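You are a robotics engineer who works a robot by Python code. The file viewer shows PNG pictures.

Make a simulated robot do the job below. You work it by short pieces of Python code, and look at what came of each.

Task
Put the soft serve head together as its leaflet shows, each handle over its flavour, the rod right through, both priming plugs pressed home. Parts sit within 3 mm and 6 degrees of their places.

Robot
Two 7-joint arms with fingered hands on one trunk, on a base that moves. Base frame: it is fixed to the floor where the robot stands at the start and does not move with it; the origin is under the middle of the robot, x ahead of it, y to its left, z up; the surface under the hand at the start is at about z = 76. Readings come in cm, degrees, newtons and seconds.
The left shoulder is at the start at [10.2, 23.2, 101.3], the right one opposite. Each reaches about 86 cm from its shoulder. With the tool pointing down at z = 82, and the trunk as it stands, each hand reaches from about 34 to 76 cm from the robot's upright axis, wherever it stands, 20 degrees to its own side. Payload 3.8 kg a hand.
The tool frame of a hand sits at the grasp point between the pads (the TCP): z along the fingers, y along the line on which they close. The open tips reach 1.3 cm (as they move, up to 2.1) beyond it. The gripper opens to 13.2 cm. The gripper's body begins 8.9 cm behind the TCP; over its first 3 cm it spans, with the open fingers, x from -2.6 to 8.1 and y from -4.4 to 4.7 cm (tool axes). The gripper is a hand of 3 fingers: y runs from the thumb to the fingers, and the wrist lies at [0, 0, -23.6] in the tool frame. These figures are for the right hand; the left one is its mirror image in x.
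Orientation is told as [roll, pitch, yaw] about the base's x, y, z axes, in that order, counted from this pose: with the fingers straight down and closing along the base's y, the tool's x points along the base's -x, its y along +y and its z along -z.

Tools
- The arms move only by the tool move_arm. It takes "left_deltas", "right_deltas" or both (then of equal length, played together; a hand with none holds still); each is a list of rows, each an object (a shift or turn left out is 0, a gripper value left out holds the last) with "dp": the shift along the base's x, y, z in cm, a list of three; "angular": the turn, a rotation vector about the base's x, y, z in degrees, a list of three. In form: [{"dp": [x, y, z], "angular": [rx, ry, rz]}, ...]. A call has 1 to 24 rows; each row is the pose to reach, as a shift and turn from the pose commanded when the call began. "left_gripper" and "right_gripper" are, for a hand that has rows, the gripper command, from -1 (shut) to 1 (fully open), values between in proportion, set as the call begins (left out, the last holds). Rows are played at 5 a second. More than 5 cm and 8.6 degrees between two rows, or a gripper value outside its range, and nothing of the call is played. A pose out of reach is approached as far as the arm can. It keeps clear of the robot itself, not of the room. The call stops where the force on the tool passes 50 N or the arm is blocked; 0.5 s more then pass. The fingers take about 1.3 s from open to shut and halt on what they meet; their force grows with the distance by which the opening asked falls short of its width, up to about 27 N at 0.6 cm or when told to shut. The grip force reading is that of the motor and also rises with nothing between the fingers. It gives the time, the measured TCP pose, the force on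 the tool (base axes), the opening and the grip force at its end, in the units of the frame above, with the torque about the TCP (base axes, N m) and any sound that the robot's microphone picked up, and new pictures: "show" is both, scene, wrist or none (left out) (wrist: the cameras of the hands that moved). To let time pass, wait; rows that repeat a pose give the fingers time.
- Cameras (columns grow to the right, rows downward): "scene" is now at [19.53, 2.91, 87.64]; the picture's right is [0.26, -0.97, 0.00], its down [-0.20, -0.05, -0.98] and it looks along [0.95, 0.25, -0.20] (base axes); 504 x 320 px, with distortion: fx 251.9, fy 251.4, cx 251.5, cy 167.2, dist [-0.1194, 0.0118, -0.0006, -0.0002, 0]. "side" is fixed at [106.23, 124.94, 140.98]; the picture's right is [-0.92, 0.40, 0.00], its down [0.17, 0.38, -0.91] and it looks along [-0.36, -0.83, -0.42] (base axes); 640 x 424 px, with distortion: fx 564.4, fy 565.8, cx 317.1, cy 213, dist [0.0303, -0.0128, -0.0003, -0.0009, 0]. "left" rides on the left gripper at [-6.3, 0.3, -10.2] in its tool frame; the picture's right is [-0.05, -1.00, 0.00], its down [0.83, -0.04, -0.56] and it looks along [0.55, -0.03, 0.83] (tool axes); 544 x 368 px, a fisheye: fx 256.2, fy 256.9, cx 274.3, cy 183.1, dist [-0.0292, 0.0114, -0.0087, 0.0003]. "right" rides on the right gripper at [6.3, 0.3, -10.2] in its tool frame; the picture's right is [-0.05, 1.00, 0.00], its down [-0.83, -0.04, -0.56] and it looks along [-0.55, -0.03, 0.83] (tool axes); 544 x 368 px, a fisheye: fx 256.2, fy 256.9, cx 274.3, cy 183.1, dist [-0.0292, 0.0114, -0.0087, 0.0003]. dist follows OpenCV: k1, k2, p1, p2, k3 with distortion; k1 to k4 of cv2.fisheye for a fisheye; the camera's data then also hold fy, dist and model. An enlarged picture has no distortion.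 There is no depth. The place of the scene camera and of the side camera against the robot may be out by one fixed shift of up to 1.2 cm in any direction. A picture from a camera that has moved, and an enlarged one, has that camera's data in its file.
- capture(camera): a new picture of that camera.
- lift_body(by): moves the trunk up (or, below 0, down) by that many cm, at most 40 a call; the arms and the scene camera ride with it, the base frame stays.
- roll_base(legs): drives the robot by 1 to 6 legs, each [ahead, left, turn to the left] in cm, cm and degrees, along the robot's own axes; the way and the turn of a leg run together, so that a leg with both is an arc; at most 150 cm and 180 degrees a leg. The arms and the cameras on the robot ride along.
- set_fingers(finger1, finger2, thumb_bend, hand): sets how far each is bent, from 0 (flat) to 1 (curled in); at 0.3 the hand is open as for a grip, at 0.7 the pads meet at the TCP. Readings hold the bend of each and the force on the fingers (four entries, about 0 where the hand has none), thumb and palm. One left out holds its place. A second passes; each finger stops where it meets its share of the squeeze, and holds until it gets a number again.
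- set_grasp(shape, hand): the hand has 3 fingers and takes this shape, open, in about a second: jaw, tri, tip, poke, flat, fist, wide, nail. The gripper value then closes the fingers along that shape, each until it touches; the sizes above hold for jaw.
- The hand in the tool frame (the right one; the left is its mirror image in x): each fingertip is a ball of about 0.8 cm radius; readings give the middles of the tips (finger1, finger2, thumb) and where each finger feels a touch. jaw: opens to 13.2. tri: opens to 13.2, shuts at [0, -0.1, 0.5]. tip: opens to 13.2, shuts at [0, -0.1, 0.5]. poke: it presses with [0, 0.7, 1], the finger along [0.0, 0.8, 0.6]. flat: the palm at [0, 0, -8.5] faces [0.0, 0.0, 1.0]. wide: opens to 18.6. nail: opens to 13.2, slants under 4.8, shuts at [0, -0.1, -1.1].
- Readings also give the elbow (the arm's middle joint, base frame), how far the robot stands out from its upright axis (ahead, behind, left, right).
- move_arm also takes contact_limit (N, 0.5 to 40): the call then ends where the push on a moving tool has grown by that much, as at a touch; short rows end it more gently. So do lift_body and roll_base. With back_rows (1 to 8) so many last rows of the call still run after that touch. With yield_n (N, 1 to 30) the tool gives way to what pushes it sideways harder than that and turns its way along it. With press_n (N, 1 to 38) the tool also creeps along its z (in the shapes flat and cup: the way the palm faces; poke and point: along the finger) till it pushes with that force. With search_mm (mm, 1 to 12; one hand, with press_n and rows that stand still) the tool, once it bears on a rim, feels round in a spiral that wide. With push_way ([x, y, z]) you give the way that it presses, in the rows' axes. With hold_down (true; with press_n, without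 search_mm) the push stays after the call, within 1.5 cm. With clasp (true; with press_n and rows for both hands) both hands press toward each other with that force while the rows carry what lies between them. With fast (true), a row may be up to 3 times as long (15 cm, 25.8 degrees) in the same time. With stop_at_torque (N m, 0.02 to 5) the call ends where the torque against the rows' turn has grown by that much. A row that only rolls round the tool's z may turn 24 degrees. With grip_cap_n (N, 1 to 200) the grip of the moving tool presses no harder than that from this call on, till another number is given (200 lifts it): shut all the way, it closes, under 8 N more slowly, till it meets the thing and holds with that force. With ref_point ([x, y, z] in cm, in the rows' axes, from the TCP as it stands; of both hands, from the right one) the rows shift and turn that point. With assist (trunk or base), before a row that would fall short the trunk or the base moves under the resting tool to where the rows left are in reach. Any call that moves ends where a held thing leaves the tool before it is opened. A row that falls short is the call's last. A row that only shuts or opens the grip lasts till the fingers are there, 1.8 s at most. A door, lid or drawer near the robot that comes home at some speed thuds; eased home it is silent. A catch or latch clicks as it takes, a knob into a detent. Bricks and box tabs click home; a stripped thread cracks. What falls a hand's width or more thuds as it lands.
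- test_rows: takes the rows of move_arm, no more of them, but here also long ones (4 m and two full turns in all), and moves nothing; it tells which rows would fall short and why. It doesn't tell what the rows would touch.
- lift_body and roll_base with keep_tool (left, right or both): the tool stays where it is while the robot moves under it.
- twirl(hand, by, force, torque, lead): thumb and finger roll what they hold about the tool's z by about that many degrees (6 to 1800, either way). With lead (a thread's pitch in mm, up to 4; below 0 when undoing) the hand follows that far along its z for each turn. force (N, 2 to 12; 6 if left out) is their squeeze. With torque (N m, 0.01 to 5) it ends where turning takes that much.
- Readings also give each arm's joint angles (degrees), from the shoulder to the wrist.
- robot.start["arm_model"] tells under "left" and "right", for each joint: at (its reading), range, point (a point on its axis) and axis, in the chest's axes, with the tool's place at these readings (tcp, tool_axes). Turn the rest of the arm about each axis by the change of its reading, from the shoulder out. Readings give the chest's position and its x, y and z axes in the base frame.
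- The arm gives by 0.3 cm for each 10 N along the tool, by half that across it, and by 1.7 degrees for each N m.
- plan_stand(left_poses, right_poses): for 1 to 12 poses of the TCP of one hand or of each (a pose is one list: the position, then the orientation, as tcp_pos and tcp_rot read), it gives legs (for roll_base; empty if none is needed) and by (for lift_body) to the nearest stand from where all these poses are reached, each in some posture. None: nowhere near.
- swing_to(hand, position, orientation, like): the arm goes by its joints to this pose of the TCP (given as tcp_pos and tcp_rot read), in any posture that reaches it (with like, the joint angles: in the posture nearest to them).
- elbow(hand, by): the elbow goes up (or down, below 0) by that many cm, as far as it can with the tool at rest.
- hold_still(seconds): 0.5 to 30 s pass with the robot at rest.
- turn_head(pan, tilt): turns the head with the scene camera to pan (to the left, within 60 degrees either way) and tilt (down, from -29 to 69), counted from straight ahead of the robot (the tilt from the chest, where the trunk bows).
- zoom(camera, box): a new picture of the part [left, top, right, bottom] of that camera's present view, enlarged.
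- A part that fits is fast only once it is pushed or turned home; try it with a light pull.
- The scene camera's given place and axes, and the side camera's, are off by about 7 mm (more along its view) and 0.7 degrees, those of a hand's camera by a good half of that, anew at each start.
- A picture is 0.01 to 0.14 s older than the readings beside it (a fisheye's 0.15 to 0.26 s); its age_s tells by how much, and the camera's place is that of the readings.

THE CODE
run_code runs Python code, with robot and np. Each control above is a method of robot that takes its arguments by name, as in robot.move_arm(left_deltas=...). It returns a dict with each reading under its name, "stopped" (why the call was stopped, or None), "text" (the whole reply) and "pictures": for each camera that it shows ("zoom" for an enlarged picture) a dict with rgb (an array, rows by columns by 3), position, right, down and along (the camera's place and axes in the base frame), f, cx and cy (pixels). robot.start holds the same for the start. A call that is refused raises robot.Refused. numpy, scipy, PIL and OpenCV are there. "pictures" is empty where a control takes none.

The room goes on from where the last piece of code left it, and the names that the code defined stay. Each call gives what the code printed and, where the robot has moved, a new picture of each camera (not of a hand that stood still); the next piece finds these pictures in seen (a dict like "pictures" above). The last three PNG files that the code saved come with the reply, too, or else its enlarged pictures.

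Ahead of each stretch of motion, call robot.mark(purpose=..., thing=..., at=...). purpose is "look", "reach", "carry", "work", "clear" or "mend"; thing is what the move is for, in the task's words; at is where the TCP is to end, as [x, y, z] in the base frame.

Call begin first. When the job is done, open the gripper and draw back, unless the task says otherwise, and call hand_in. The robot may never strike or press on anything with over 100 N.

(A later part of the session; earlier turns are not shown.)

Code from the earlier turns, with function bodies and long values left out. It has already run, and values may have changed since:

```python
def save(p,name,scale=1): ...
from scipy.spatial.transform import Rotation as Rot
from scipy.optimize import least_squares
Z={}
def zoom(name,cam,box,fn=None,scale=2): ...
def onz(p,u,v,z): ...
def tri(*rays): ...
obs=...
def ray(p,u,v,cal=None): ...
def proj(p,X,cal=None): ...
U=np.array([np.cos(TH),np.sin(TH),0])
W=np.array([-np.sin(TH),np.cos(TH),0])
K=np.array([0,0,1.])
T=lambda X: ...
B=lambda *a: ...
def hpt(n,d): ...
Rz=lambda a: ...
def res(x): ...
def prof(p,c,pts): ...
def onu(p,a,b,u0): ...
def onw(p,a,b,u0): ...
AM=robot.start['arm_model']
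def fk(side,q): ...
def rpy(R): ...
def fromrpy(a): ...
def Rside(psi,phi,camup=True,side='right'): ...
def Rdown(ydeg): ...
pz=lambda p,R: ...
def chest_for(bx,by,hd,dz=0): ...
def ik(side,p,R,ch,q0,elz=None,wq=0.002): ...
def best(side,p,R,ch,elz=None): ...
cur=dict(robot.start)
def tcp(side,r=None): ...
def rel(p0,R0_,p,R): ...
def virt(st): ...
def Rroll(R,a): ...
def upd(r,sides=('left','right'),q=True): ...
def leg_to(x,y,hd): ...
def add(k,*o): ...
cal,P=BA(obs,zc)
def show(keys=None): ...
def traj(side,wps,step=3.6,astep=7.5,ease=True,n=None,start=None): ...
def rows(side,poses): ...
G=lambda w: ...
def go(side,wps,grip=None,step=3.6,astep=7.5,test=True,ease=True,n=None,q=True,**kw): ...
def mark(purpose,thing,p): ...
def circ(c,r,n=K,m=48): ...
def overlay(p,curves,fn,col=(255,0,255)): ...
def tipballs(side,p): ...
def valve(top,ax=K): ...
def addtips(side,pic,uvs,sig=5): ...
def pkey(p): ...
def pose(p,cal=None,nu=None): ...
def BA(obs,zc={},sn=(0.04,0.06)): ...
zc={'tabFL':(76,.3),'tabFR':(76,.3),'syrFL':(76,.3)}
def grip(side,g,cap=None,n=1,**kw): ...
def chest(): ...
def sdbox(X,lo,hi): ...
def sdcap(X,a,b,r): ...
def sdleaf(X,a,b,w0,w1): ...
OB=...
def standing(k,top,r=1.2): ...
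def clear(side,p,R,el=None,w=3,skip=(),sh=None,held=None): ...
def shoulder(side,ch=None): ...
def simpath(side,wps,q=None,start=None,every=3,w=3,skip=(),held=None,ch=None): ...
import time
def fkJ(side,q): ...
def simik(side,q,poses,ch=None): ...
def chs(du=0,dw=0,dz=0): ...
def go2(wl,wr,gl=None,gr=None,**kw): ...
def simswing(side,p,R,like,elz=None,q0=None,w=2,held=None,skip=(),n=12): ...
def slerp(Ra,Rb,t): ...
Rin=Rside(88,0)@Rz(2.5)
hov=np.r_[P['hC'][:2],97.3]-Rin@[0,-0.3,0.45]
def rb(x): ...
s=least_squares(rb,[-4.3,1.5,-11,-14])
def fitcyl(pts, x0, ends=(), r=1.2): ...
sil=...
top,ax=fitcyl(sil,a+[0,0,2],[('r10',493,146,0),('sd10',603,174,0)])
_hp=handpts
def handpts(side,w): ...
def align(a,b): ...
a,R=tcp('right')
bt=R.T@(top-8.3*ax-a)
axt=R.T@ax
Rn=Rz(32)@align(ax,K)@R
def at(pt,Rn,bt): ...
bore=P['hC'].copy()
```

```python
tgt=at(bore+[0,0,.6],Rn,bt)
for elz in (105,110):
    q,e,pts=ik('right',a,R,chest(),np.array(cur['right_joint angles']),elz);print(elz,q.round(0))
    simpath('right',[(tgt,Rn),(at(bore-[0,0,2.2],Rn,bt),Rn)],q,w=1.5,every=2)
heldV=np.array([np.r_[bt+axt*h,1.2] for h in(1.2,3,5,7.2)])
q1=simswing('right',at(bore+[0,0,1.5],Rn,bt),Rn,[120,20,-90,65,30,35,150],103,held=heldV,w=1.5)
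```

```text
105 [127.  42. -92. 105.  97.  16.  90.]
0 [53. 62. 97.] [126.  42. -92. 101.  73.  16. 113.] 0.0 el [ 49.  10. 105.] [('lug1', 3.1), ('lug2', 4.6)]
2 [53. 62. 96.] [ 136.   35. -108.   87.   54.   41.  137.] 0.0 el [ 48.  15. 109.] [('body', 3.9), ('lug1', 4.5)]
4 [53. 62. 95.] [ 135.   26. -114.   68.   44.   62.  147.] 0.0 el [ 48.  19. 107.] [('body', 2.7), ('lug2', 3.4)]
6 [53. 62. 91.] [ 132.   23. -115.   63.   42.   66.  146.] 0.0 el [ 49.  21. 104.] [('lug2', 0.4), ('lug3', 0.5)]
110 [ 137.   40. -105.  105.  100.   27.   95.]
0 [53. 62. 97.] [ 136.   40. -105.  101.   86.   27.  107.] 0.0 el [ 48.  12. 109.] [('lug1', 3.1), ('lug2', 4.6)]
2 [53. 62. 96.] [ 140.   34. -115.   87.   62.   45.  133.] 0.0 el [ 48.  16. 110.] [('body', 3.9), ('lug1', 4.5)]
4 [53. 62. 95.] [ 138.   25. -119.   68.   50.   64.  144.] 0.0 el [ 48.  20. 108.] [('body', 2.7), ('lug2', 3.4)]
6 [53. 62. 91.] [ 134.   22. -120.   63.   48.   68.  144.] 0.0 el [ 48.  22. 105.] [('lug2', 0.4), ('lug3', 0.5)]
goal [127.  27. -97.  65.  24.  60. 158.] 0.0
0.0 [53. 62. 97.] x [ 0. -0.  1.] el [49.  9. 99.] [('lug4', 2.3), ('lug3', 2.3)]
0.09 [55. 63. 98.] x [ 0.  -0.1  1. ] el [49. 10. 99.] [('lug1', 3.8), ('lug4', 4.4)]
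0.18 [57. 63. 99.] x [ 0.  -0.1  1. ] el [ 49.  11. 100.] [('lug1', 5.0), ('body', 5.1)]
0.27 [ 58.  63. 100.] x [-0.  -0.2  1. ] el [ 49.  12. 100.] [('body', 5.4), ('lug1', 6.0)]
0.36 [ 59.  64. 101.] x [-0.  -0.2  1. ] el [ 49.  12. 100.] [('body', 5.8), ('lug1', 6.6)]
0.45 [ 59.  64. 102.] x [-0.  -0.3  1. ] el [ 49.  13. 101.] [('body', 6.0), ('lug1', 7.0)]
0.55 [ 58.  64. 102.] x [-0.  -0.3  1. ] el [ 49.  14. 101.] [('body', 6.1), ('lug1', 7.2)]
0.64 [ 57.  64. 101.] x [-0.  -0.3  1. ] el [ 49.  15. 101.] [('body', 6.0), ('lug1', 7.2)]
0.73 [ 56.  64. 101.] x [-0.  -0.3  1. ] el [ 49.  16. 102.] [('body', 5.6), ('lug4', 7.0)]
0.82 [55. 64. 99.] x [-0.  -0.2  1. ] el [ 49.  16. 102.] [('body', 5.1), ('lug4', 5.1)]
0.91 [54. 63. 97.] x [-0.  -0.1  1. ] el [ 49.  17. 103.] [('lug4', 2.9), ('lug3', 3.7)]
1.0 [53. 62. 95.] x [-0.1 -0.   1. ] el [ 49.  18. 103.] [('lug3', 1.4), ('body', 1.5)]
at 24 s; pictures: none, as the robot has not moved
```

```python
mark('carry','valve into the chocolate bore',at(bore-[0,0,2.2],Rn,bt))
r=upd(robot.elbow(hand='right',by=8),('right',))
if cur['right_elbow'][2]>104:
    r=go('right',[(at(bore+[0,0,.55],Rn,bt),Rn)],step=2,astep=6)
    zoom('r11','right',[190,90,370,330],'a.png');zoom('sc11','scene',[60,10,230,125],'b.png');zoom('sd11','side',[290,200,380,290],'c.png')
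```

```text
t 25.4 stopped None
right T [52.98 62.28 97.25] rot [-95.0, 87.6, 157.0] F [ 0.13  0.66 -1.  ] tq [-0.02  0.02  0.  ] w 1.41 gf 16.0 
   q [128.9, 41.7, -95.2, 104.7, 98.8, 18.6, 90.2] elbow [ 48.32  10.33 106.16]
t 27.3 stopped None
right T [53.38 62.43 94.27] rot [77.9, 87.1, 2.1] F [-0.15 -0.56  0.1 ] tq [0.   0.02 0.04] w 1.4 gf 16.3 
   q [135.2, 24.2, -115.5, 64.2, 44.0, 65.8, 147.6] elbow [ 48.52  20.6  106.74]
["right joints allow a turn about the tool's z of: [30.0, -360.0]"]
at 27 s; pictures: scene, right, side, a.png, b.png, c.png
```

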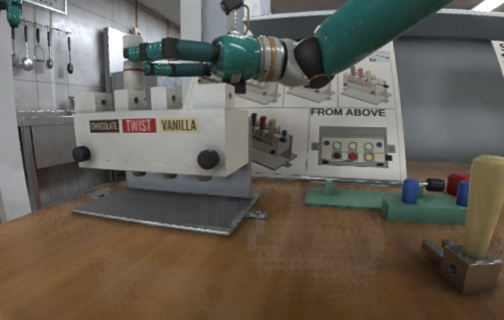

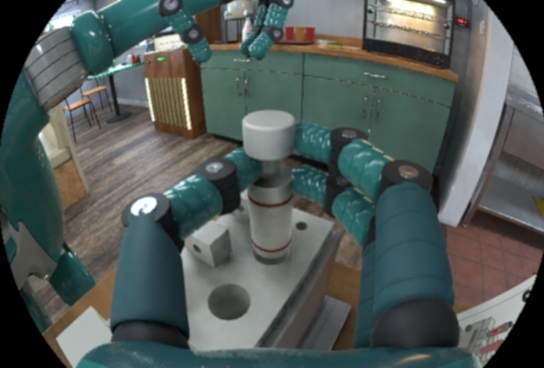

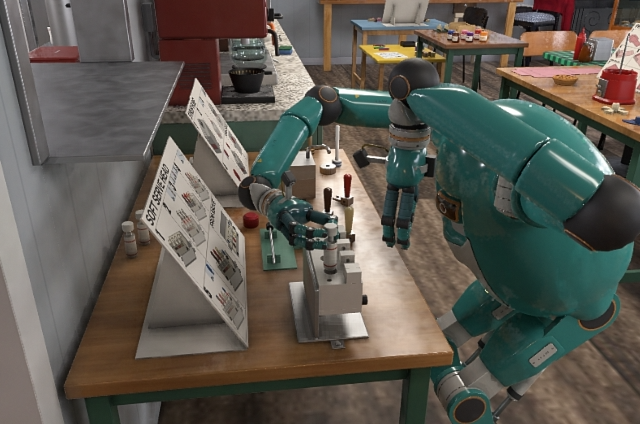

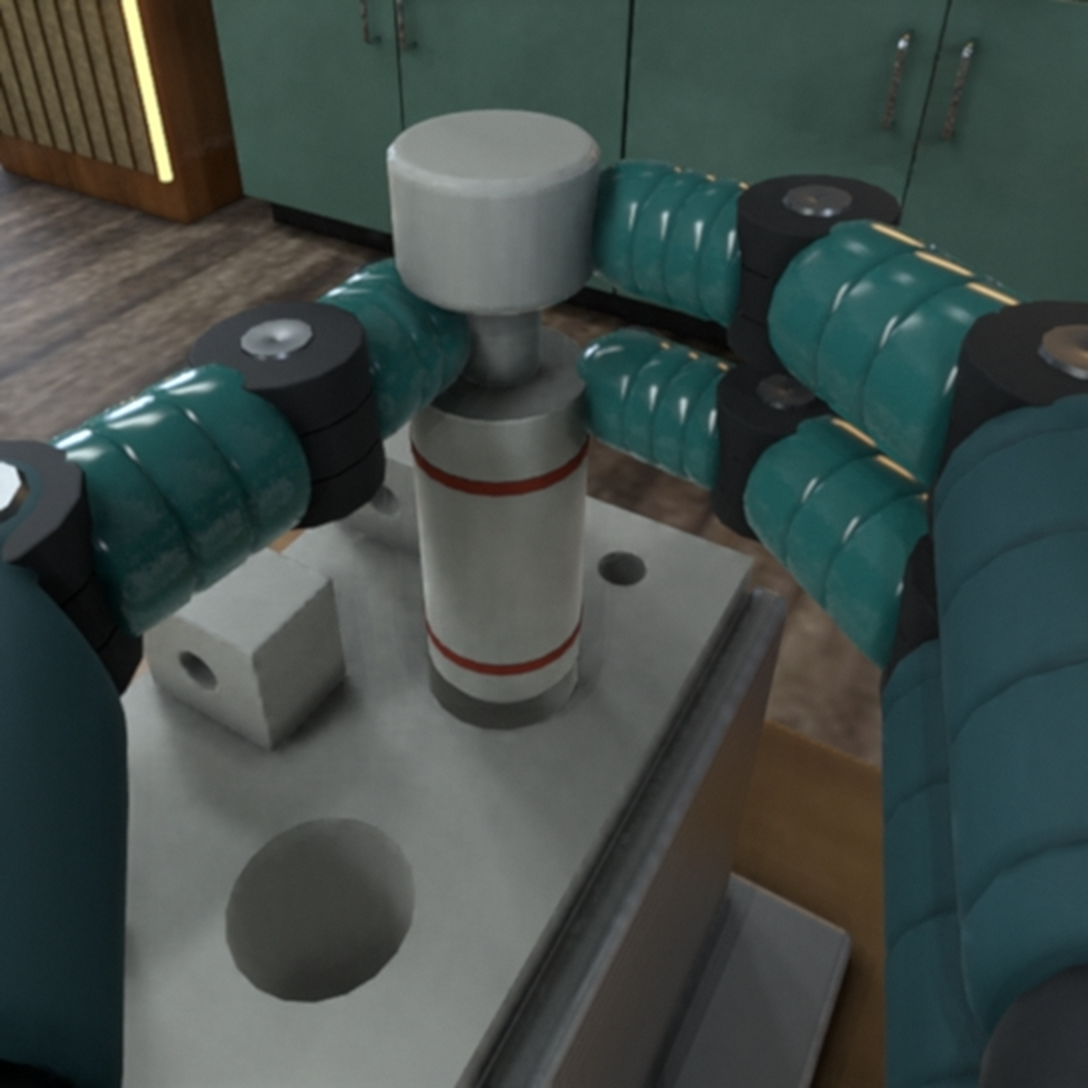

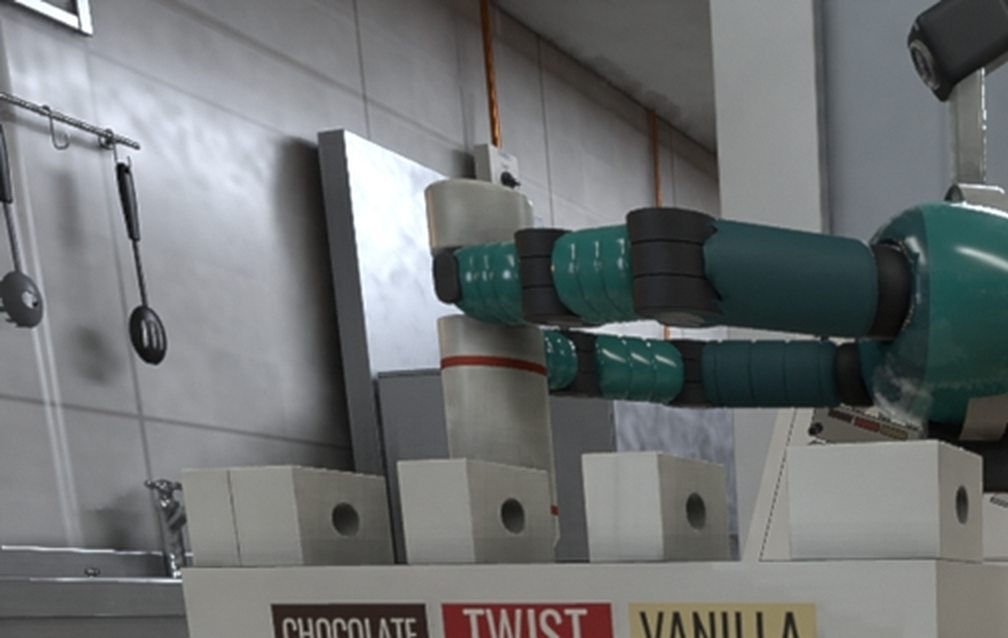

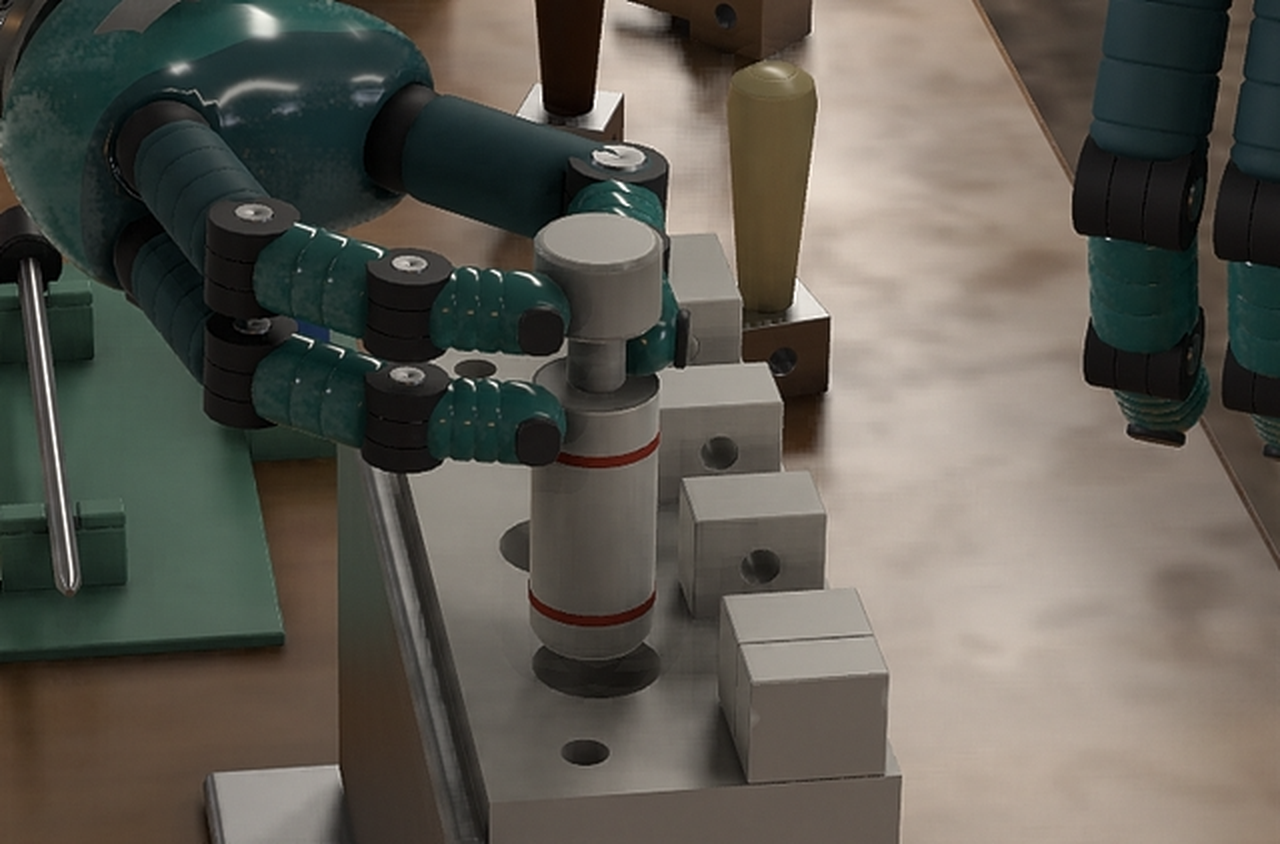

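```python
add('hT',('r11',320,908));add('pL',('r11',622,568));add('rh3',('r11',198,669));add('cornerRL',('r11',755,557));add('lug3TRR',('r11',251,654));add('lug3TLR',('r11',331,578))
add('rh4',('sc11',345,519));add('rh3',('sc11',512,516));add('rh2',('sc11',695,510));add('rodhole',('sc11',962,504))
add('hC',('sd11',597,664));add('pL',('sd11',585,752));add('pR',('sd5',475,369));add('hT',('sd5',561,546));add('hV',('sd5',528,436))
BA(obs,zc);show(['hC','hT','hV','pL','pR','rodhole','rh4','vA','vB'])
a,R=tcp('right')
sil=[('r11',388,170),('r11',600,165),('r11',412,445),('r11',588,445),('r11',426,622),('r11',581,622),('sc11',426,195),('sc11',533,210),('sc11',441,360),('sc11',547,372),('sc11',446,450),('sc11',556,510),('sd11',535,248),('sd11',663,248),('sd11',659,440),('sd11',529,595),('sd11',656,595)]
top,ax=fitcyl(sil,a+[0,0,2],[('r11',494,144,0),('sd11',599,238,0)])
print('top',T(top),'axis',T(ax)*57.3,'bottom',T(top-8.3*ax),'tool',R.T@(top-2.15*ax-a),R.T@ax*57.3)
overlay(Z['r11'],[circ(P['hC'],1.25),circ(P['hT'],1.25)]+valve(top,ax),'a.png')
```

```text
{'scene': array([0.26, 0.9 , 0.4 , 0.47, 0.41, 0.3 ]), 'side': array([ 0.1 ,  0.37, -0.21, -0.55,  0.54, -0.16]), 'left': array([ 0.11, -0.41,  0.03,  0.06, -0.05,  0.06]), 'right': array([ 0.18,  0.31, -0.14, -0.09, -0.58,  0.03])} rms 0.55
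hC [52.95 62.82 87.67] [2.6, 2.3, 0.3, 1.0, 2.0]
hT [52.92 58.19 87.66] [4.1, 2.5, 2.1, 1.9, 2.0]
hV [52.86 53.63 87.69] [0.6, 1.8, 0.4, 1.1]
pL [53.65 65.93 87.69] [0.9, 0.8, 0.2, 0.1, 0.7]
pR [53.5  50.53 87.68] [0.6, 0.3, 0.2, 0.8]
rodhole [49.4  49.09 88.77] [1.3, 0.9, 0.1, 2.6, 0.3, 0.6]
rh4 [49.51 64.32 88.8 ] [0.8, 0.8, 0.8, 0.2, 0.1]
vA [91.47 25.66 84.39] [1.2, 0.1, 4.6, 1.0]
vB [93.55 31.56 84.4 ] [0.9, 0.8, 1.2]
fit res [-0.8  1.4 -0.5  0.9  0.9  0.9 -1.7 -0.3 -1.6  1.9  2.1  0.3 -2.5  1.2  0.9  0.4  0.9 -0.7 -0.4 -0.6 -0.5  0.7 -0.8]
top [53.04 62.67 96.73] axis [ 0.13 -0.66 57.3 ] bottom [53.02 62.77 88.43] tool [ 0.32 -0.15  0.4 ] [57.23  2.62 -1.25]
at 27 s; pictures: a.png
```

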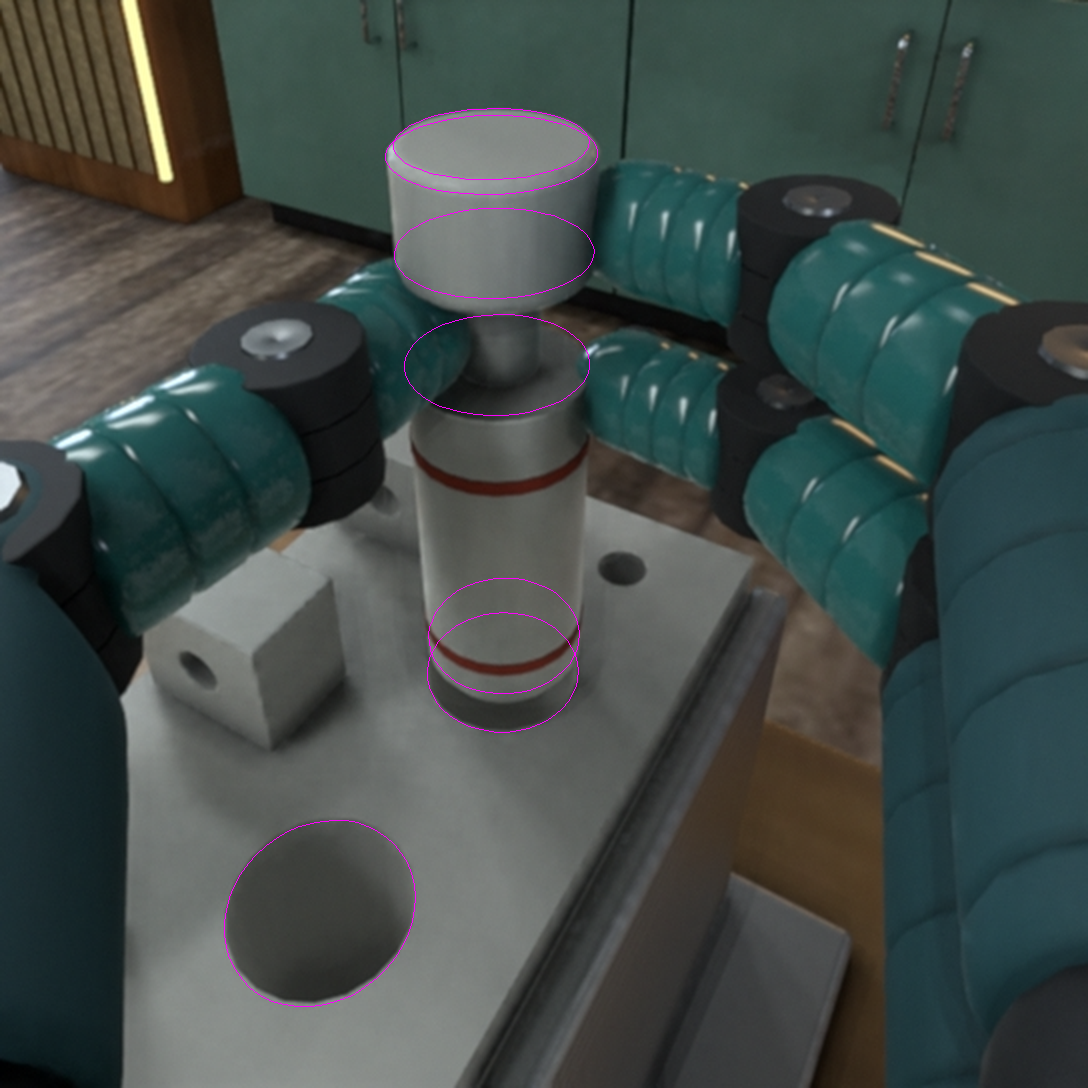

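```python
def steps(side,ds,grip=None,**kw):
    # ds: list of (du,dw,dz) or ((du,dw,dz),(ru,rw,rz)) in table axes, cumulative
    rr=[]
    for d in ds:
        if len(d)==2: rr.append({'dp':[float(x) for x in B(d[0])],'angular':[float(x) for x in B(d[1])]})
        else: rr.append({'dp':[float(x) for x in B(d)]})
    a={side+'_deltas':rr}
    if grip is not None: a[side+'_gripper']=grip
    r=upd(robot.move_arm(**a,**kw),(side,));print(cur[side+'_fingertips'],cur[side+'_finger forces'])
    print([l for l in r['text'].split('\n') if not l.startswith(('left_','right_','t:','trunk travel','robot x','stands out','chest ','head pan','right joints','left joints'))]);return r
mark('work','valve into the chocolate bore',a-[0,0,2.9])
r=steps('right',[(-.06,.07,-z) for z in(.3,.65,1.0,1.4,1.9,2.4,2.85)],contact_limit=6)
zoom('r12','right',[190,90,370,330],'a.png');zoom('sc12','scene',[60,10,230,125],'b.png');zoom('sd12','side',[290,200,380,290],'c.png')
```

```text
t 29.1 stopped None
right T [53.41 62.55 91.47] rot [79.1, 86.9, 3.2] F [ 0.04  0.22 -0.1 ] tq [-0.03 -0.02 -0.02] w 1.4 gf 15.8 
   q [132.0, 22.8, -115.5, 62.7, 43.0, 65.8, 145.6] elbow [ 48.43  20.9  104.76]
[[1.23, 1.52, 0.55], [-1.23, 1.39, 0.45], [0.02, -1.37, 0.3]] [7.7, 6.9, 0.0, 0.1, 19.1, 0.0]
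[]
at 29 s; pictures: scene, right, side, a.png, b.png, c.png
```

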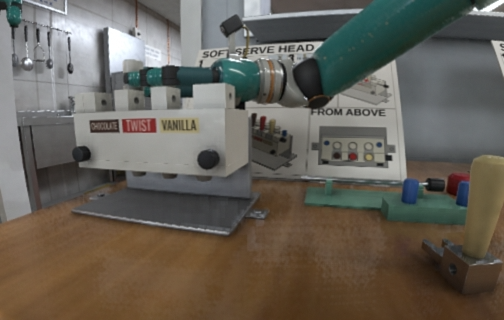

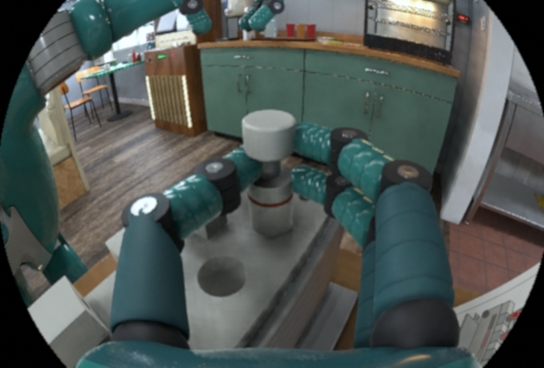

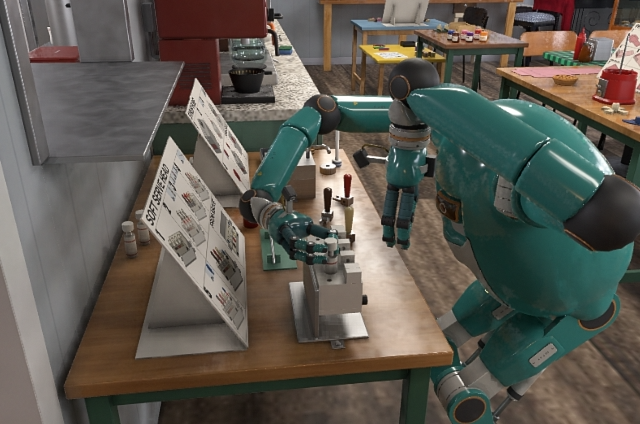

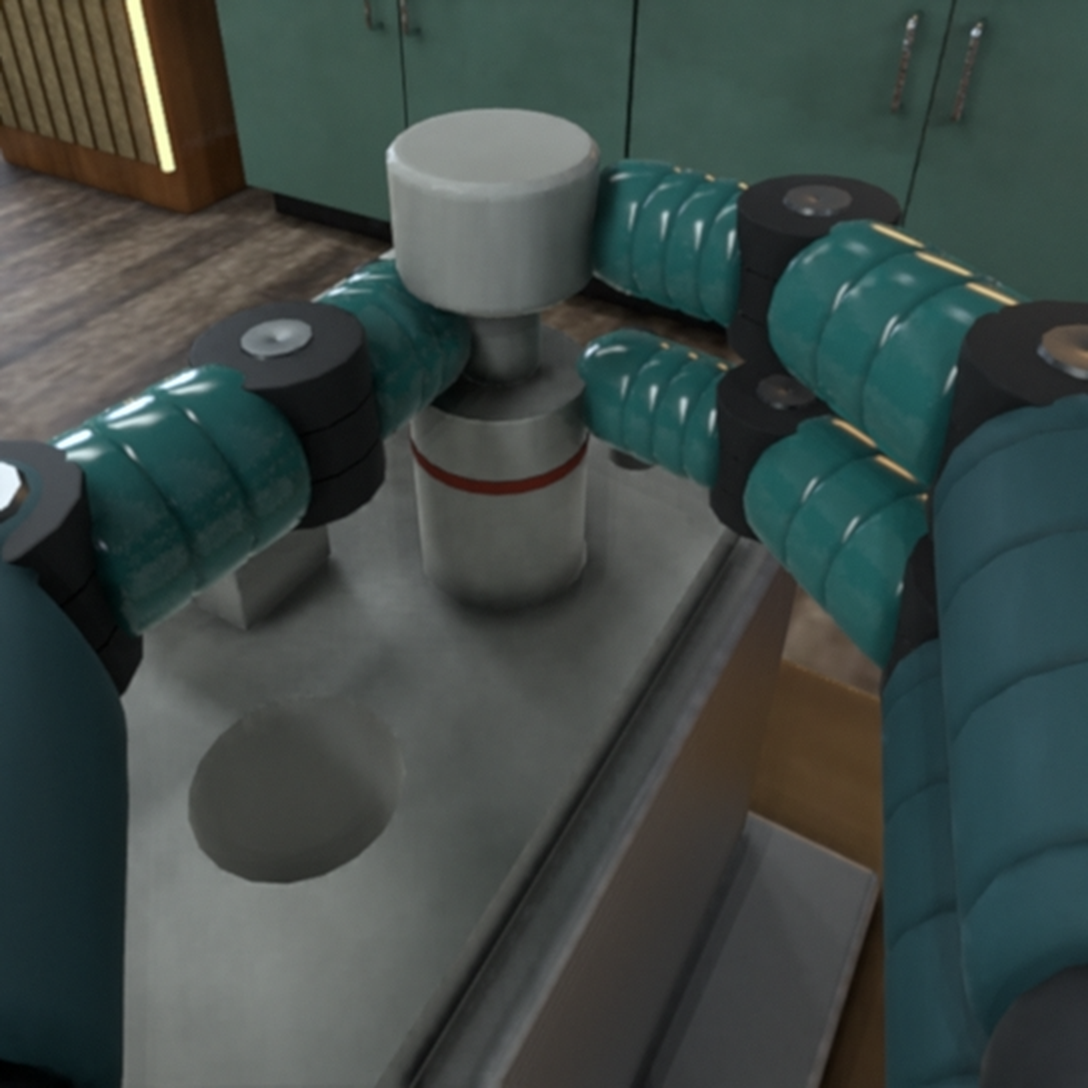

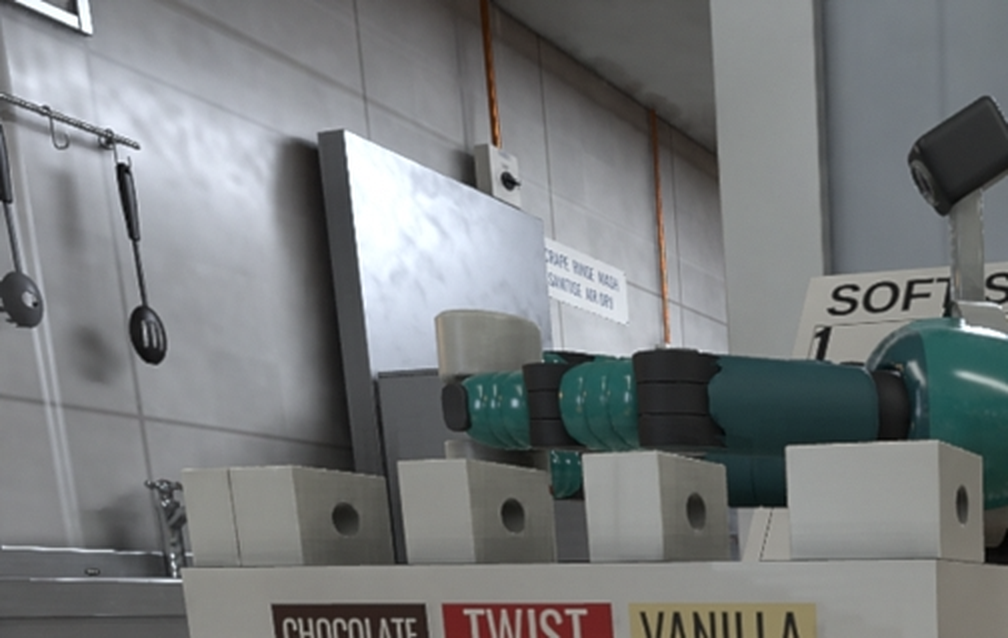

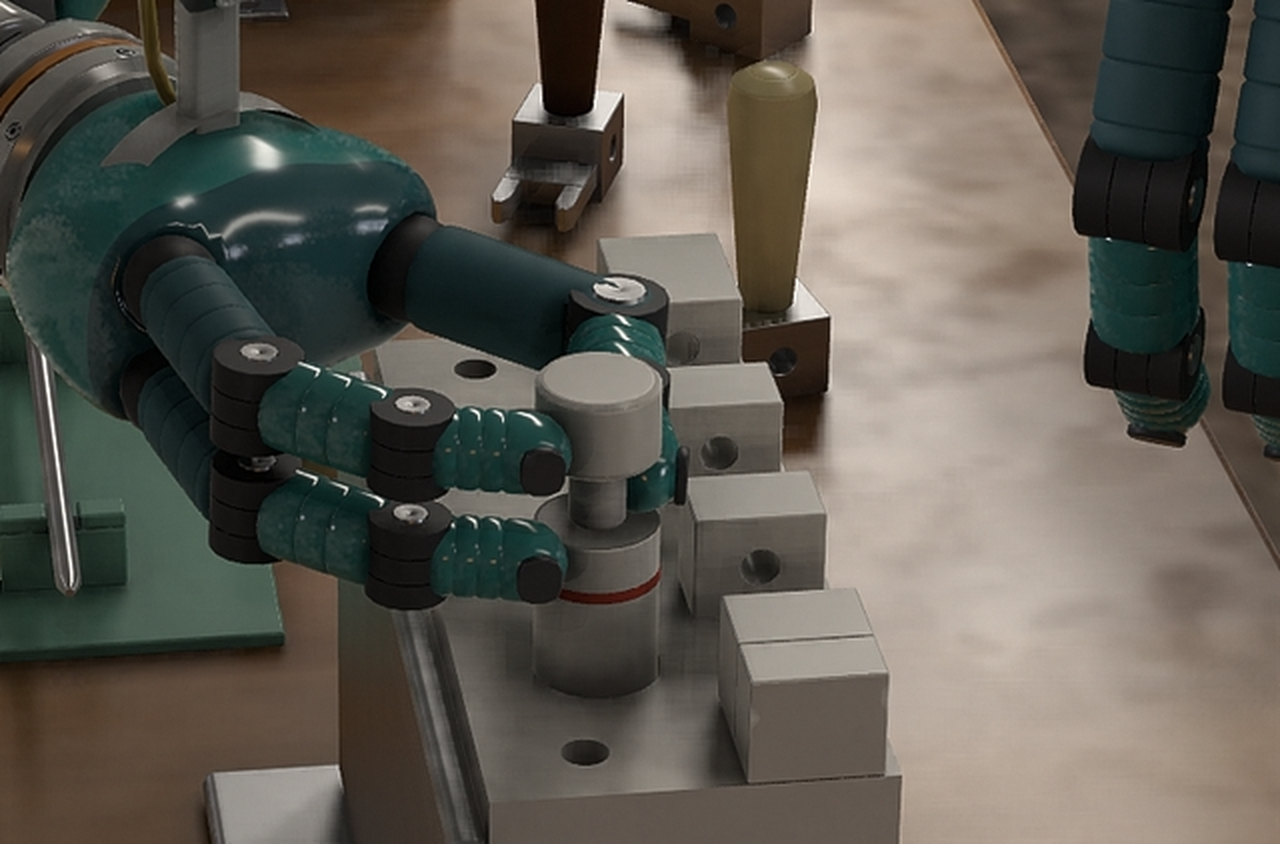

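```python
a,R=tcp('right');print(T(R[:,1]))
mark('clear','valve in the chocolate bore',a)
grip('right',G(4.2))
zoom('r13','right',[190,90,370,330],'a.png');zoom('sd13','side',[290,200,380,290],'c.png')
```

```text
[0.87 0.5  0.05]
t 30.3 stopped None
right T [53.43 62.53 91.5 ] rot [78.3, 87.0, 2.5] F [-0.41 -0.01 -0.5 ] tq [-0.04  0.02 -0.01] w 4.33 gf 0.1 
   q [132.0, 22.8, -115.6, 62.7, 43.0, 65.8, 145.7] elbow [ 48.75  20.95 104.76]
[[1.16, 2.9, 0.48], [-1.23, 2.87, 0.5], [-0.08, -3.13, 0.42]] [0.0, 0.0, 0.1, 0.1, 0.1, 0.0]
["right joints allow a turn about the tool's z of: [30.0, -360.0]"]
at 30 s; pictures: scene, right, side, a.png, c.png
```

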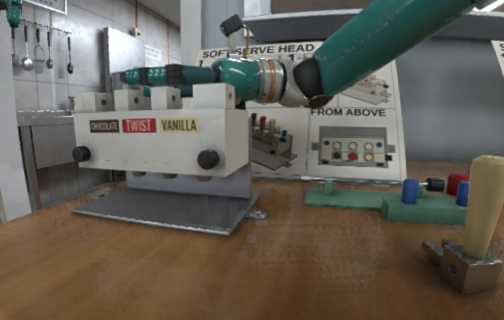

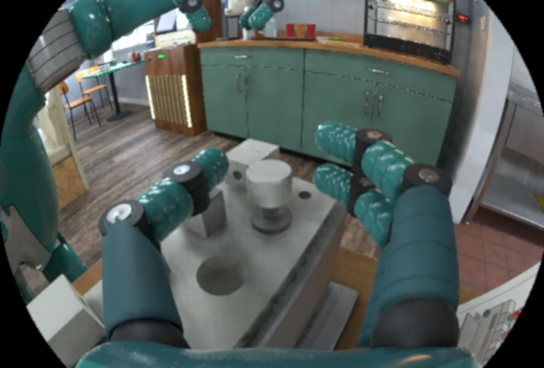

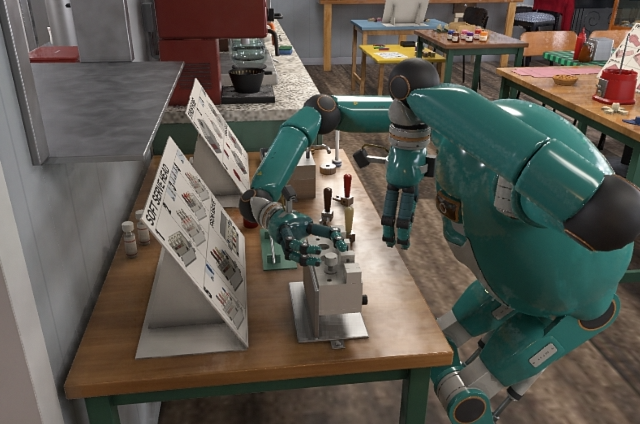

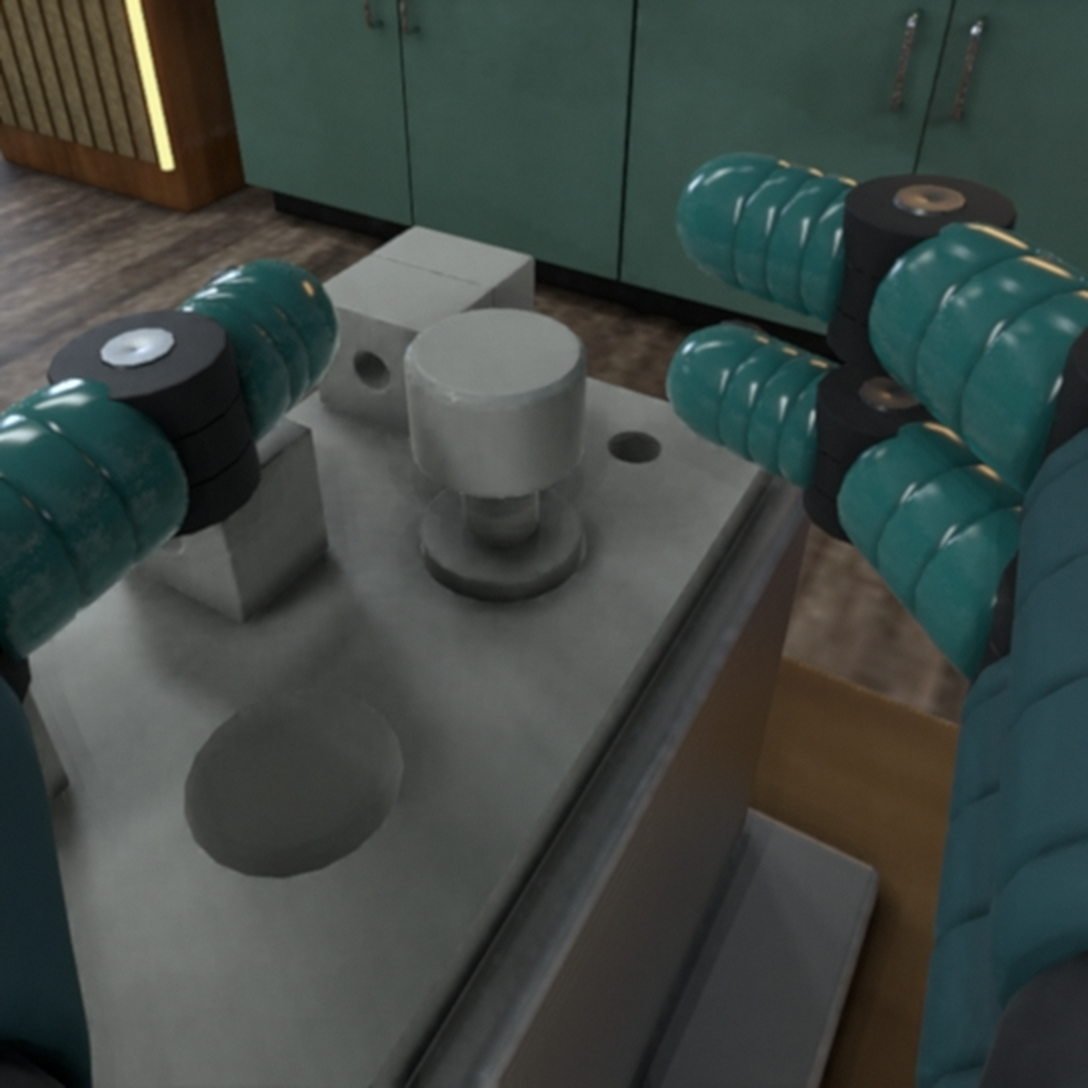

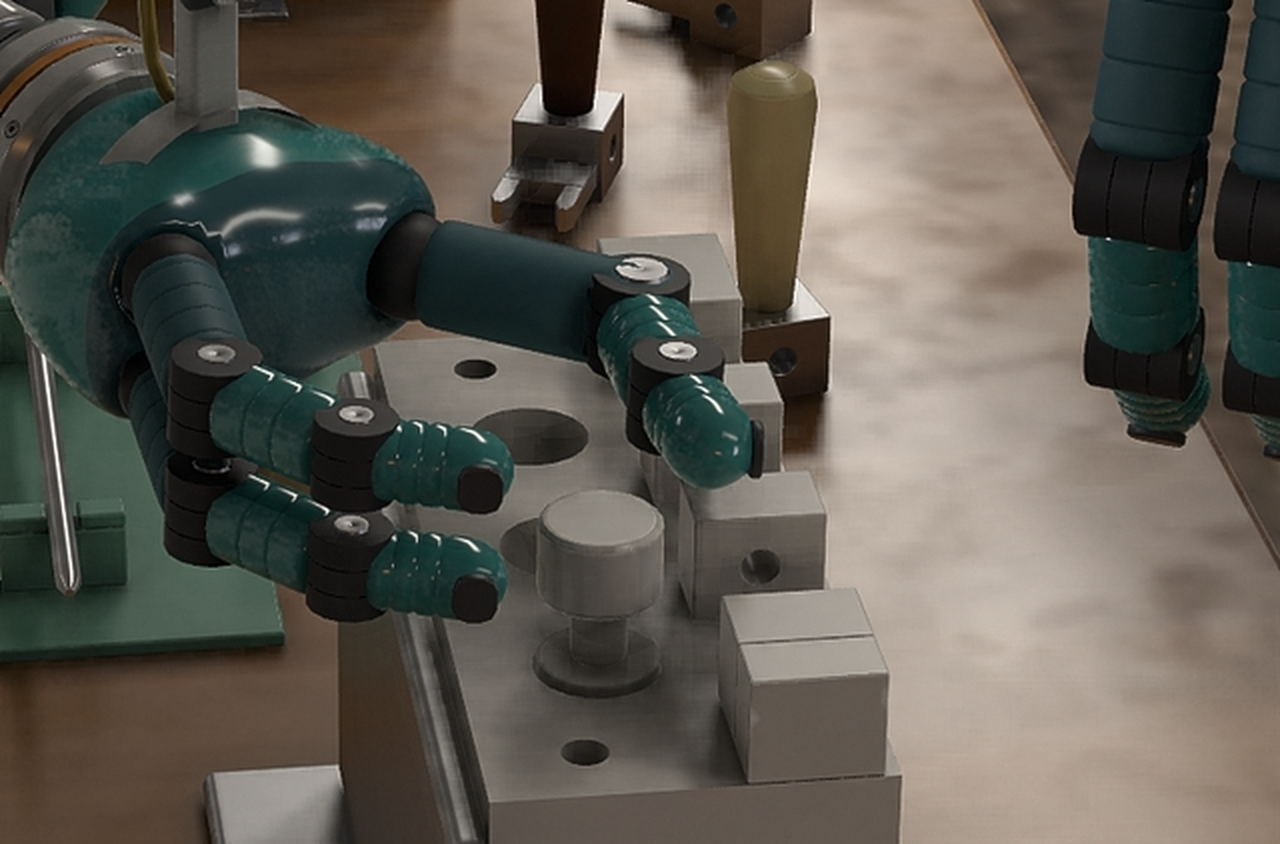

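```python
add('vC',('r13',495,352),('sd13',601,518));add('pL',('r13',634,447));add('rh4',('r13',372,369));add('lug4TLF',('r13',415,226));add('lug4TLR',('r13',533,257))
BA(obs,zc);show(['vC','hC'])
o,d=ray(Z['l2_head'],540,585);c=P['hT']
ts=np.linspace(20,45,5000);X=o+np.outer(ts,d);rr=np.linalg.norm(X[:,:2]-c[:2],axis=1);ins=np.where(rr<1.24)[0];print('bore wall ends at z',X[ins[-1],2],'top',c[2])
OB['vC']=lambda X,c=T(P['hC']):sdcap(X,(c[0],c[1],87),(c[0],c[1],90.1),1.25)
def score(side,wps,q,start,w,skip,held=None,n0=0):
    ps=traj(side,wps,start=start);o=simik(side,q,ps);sh=shoulder(side)
    cl=np.array([clear(side,*ps[i],o[i][2],w,skip,sh,held)[0][1] for i in range(n0,len(o))]);err=max(x[1] for x in o)
    rg=np.array(AM[side]['range']);Q=np.array([x[0] for x in o]);m=np.minimum(Q-rg[:,0],rg[:,1]-Q).min()
    return -np.log(np.exp(-2*np.minimum(cl,5)).sum())/2-3*max(0,err-.1)-0.1*max(0,10-m)-0.02*len(ps)-0.05*max(0,np.abs(np.diff(Q,axis=0)).max()-14),cl.min(),m
def optimise(f,x0,sg,it=14,pop=24,seed=0):
    rs=np.random.RandomState(seed);mu=np.array(x0,float);sg=np.array(sg,float);bx,bs=mu,f(mu)
    for k in range(it):
        Xs=mu+sg*rs.randn(pop,len(mu));sc=np.array([f(x)[0] for x in Xs]);el=Xs[np.argsort(-sc)[:6]]
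        if sc.max()>bs[0]: bx=Xs[sc.argmax()];bs=f(bx)
        mu=el.mean(0);sg=0.7*sg+0.3*el.std(0)
    return bx,bs
vA=T(P['vA']);q=np.array(cur['right_joint angles']);st=tcp('right')
def wpsA(x):
    Rg=Rside(x[14],10);g=B(vA[0],vA[1],82.25)-Rg@[0,-.25,.45]
    return [(B(55,58,96),Rside(108,5)),(B(x[0],x[1],x[2]),Rside(x[3],x[4])),(B(x[5],x[6],x[7]),Rside(x[8],x[9])),(B(83,x[10],x[11]),Rside(x[12],x[13])),(g,Rg)]
t0=time.time()
xA,s=optimise(lambda x:score('right',wpsA(x),q,st,4.2,('vA',),n0=3),[62,37,97,62,15, 72,20,90,25,20, 20.5,85,20,14, 26],[2,3,1,6,4, 2,1.5,1.5,5,4, 1,.8,4,3, 3],it=10,pop=20)
print(xA,s,time.time()-t0);simpath('right',wpsA(xA),every=2,w=4.2,skip=('vA',))
```

```text
{'scene': array([0.26, 0.9 , 0.4 , 0.47, 0.42, 0.3 ]), 'side': array([ 0.1 ,  0.38, -0.21, -0.55,  0.54, -0.16]), 'left': array([ 0.11, -0.41,  0.03,  0.06, -0.04,  0.07]), 'right': array([ 0.19,  0.31, -0.14, -0.09, -0.59,  0.03])} rms 0.54
vC [52.86 62.87 90.94] [0.2, 2.4]
hC [52.95 62.82 87.67] [2.5, 2.4, 0.3, 1.0, 2.1]
bore wall ends at z 82.56390719575542 top 87.65292255615435
[63.82 37.95 97.79 59.2  11.22 71.18 19.97 90.57 36.3  19.83 19.54 84.72 18.15 15.44 21.38] (np.float64(-0.09225802352499524), np.float64(2.5), np.float64(3.4714966021197426)) 14.941282987594604
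0 [54. 61. 93.] [ 135.   27. -116.   69.   44.   61.  146.] 0.0 el [ 48.  19. 107.] [('vC', 1.7), ('body', 1.8)]
2 [56. 56. 96.] [ 142.   42. -117.   89.   50.   45.  143.] 0.0 el [ 47.  11. 112.] [('lug2', 5.7), ('lug1', 5.7)]
4 [58. 51. 97.] [ 142.   56. -115.  104.   58.   30.  135.] 0.0 el [ 45.   4. 113.] [('lug1', 7.1), ('lug2', 8.5)]
6 [61. 45. 98.] [ 138.   69. -107.  114.   71.   14.  121.] 0.0 el [ 42.  -3. 111.] [('body', 9.7), ('lug1', 9.9)]
8 [64. 39. 98.] [ 147.   76. -118.  121.  123.   14.   73.] 0.0 el [ 38.  -5. 114.] [('leaf1', 10.3), ('body', 13.3)]
10 [66. 32. 97.] [ 152.   83. -126.  122.  128.   13.   69.] 0.0 el [ 35.  -8. 114.] [('leaf1', 8.3), ('spout', 14.2)]
12 [67. 26. 95.] [ 153.   89. -130.  121.  128.   10.   67.] 0.0 el [ 33. -10. 113.] [('leaf1', 6.4), ('spout', 11.5)]
14 [70. 20. 91.] [ 155.   88. -139.  117.  133.   13.   63.] 0.0 el [ 33. -10. 114.] [('leaf2', 5.4), ('leaf1', 6.5)]
16 [76. 20. 88.] [ 150.   74. -143.  110.  145.   29.   62.] 0.0 el [ 38.  -5. 114.] [('leaf1', 2.9), ('leaf2', 3.9)]
18 [82. 20. 85.] [ 142.   62. -141.   97.  155.   36.   64.] 0.0 el [ 43.   0. 112.] [('leaf2', 2.9), ('leaf1', 3.1)]
20 [88. 22. 83.] [ 132.   53. -133.   79.  148.   34.   71.] 0.0 el [ 46.   4. 107.] [('leaf2', 4.1), ('leaf1', 4.2)]
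22 [91. 25. 82.] [ 127.   47. -130.   68.  144.   31.   75.] 0.0 el [ 48.   6. 104.] [('vB', 2.6), ('leaf1', 3.4)]
at 30 s; pictures: none, as the robot has not moved
```

```python
wp=wpsA(xA)
mark('reach','rear valve behind the leaflet',wp[-1][0])
r=go('right',wp[:3],step=3.4,astep=7)
zoom('r14','right',[120,20,430,330],'a.png')
```

```text
t 34.3 stopped None
right T [71.08 19.74 90.49] rot [0.1, 70.0, -159.4] F [-0.08  0.29  0.4 ] tq [ 0.01 -0.01 -0.02] w 4.27 gf 0.1 
   q [151.0, 87.6, -135.6, 116.2, 143.6, 13.7, 52.4] elbow [ 33.28 -10.   113.04]
["right joints allow a turn about the tool's z of: [140.0, -240.0]"]
at 34 s; pictures: scene, right, side, a.png
```

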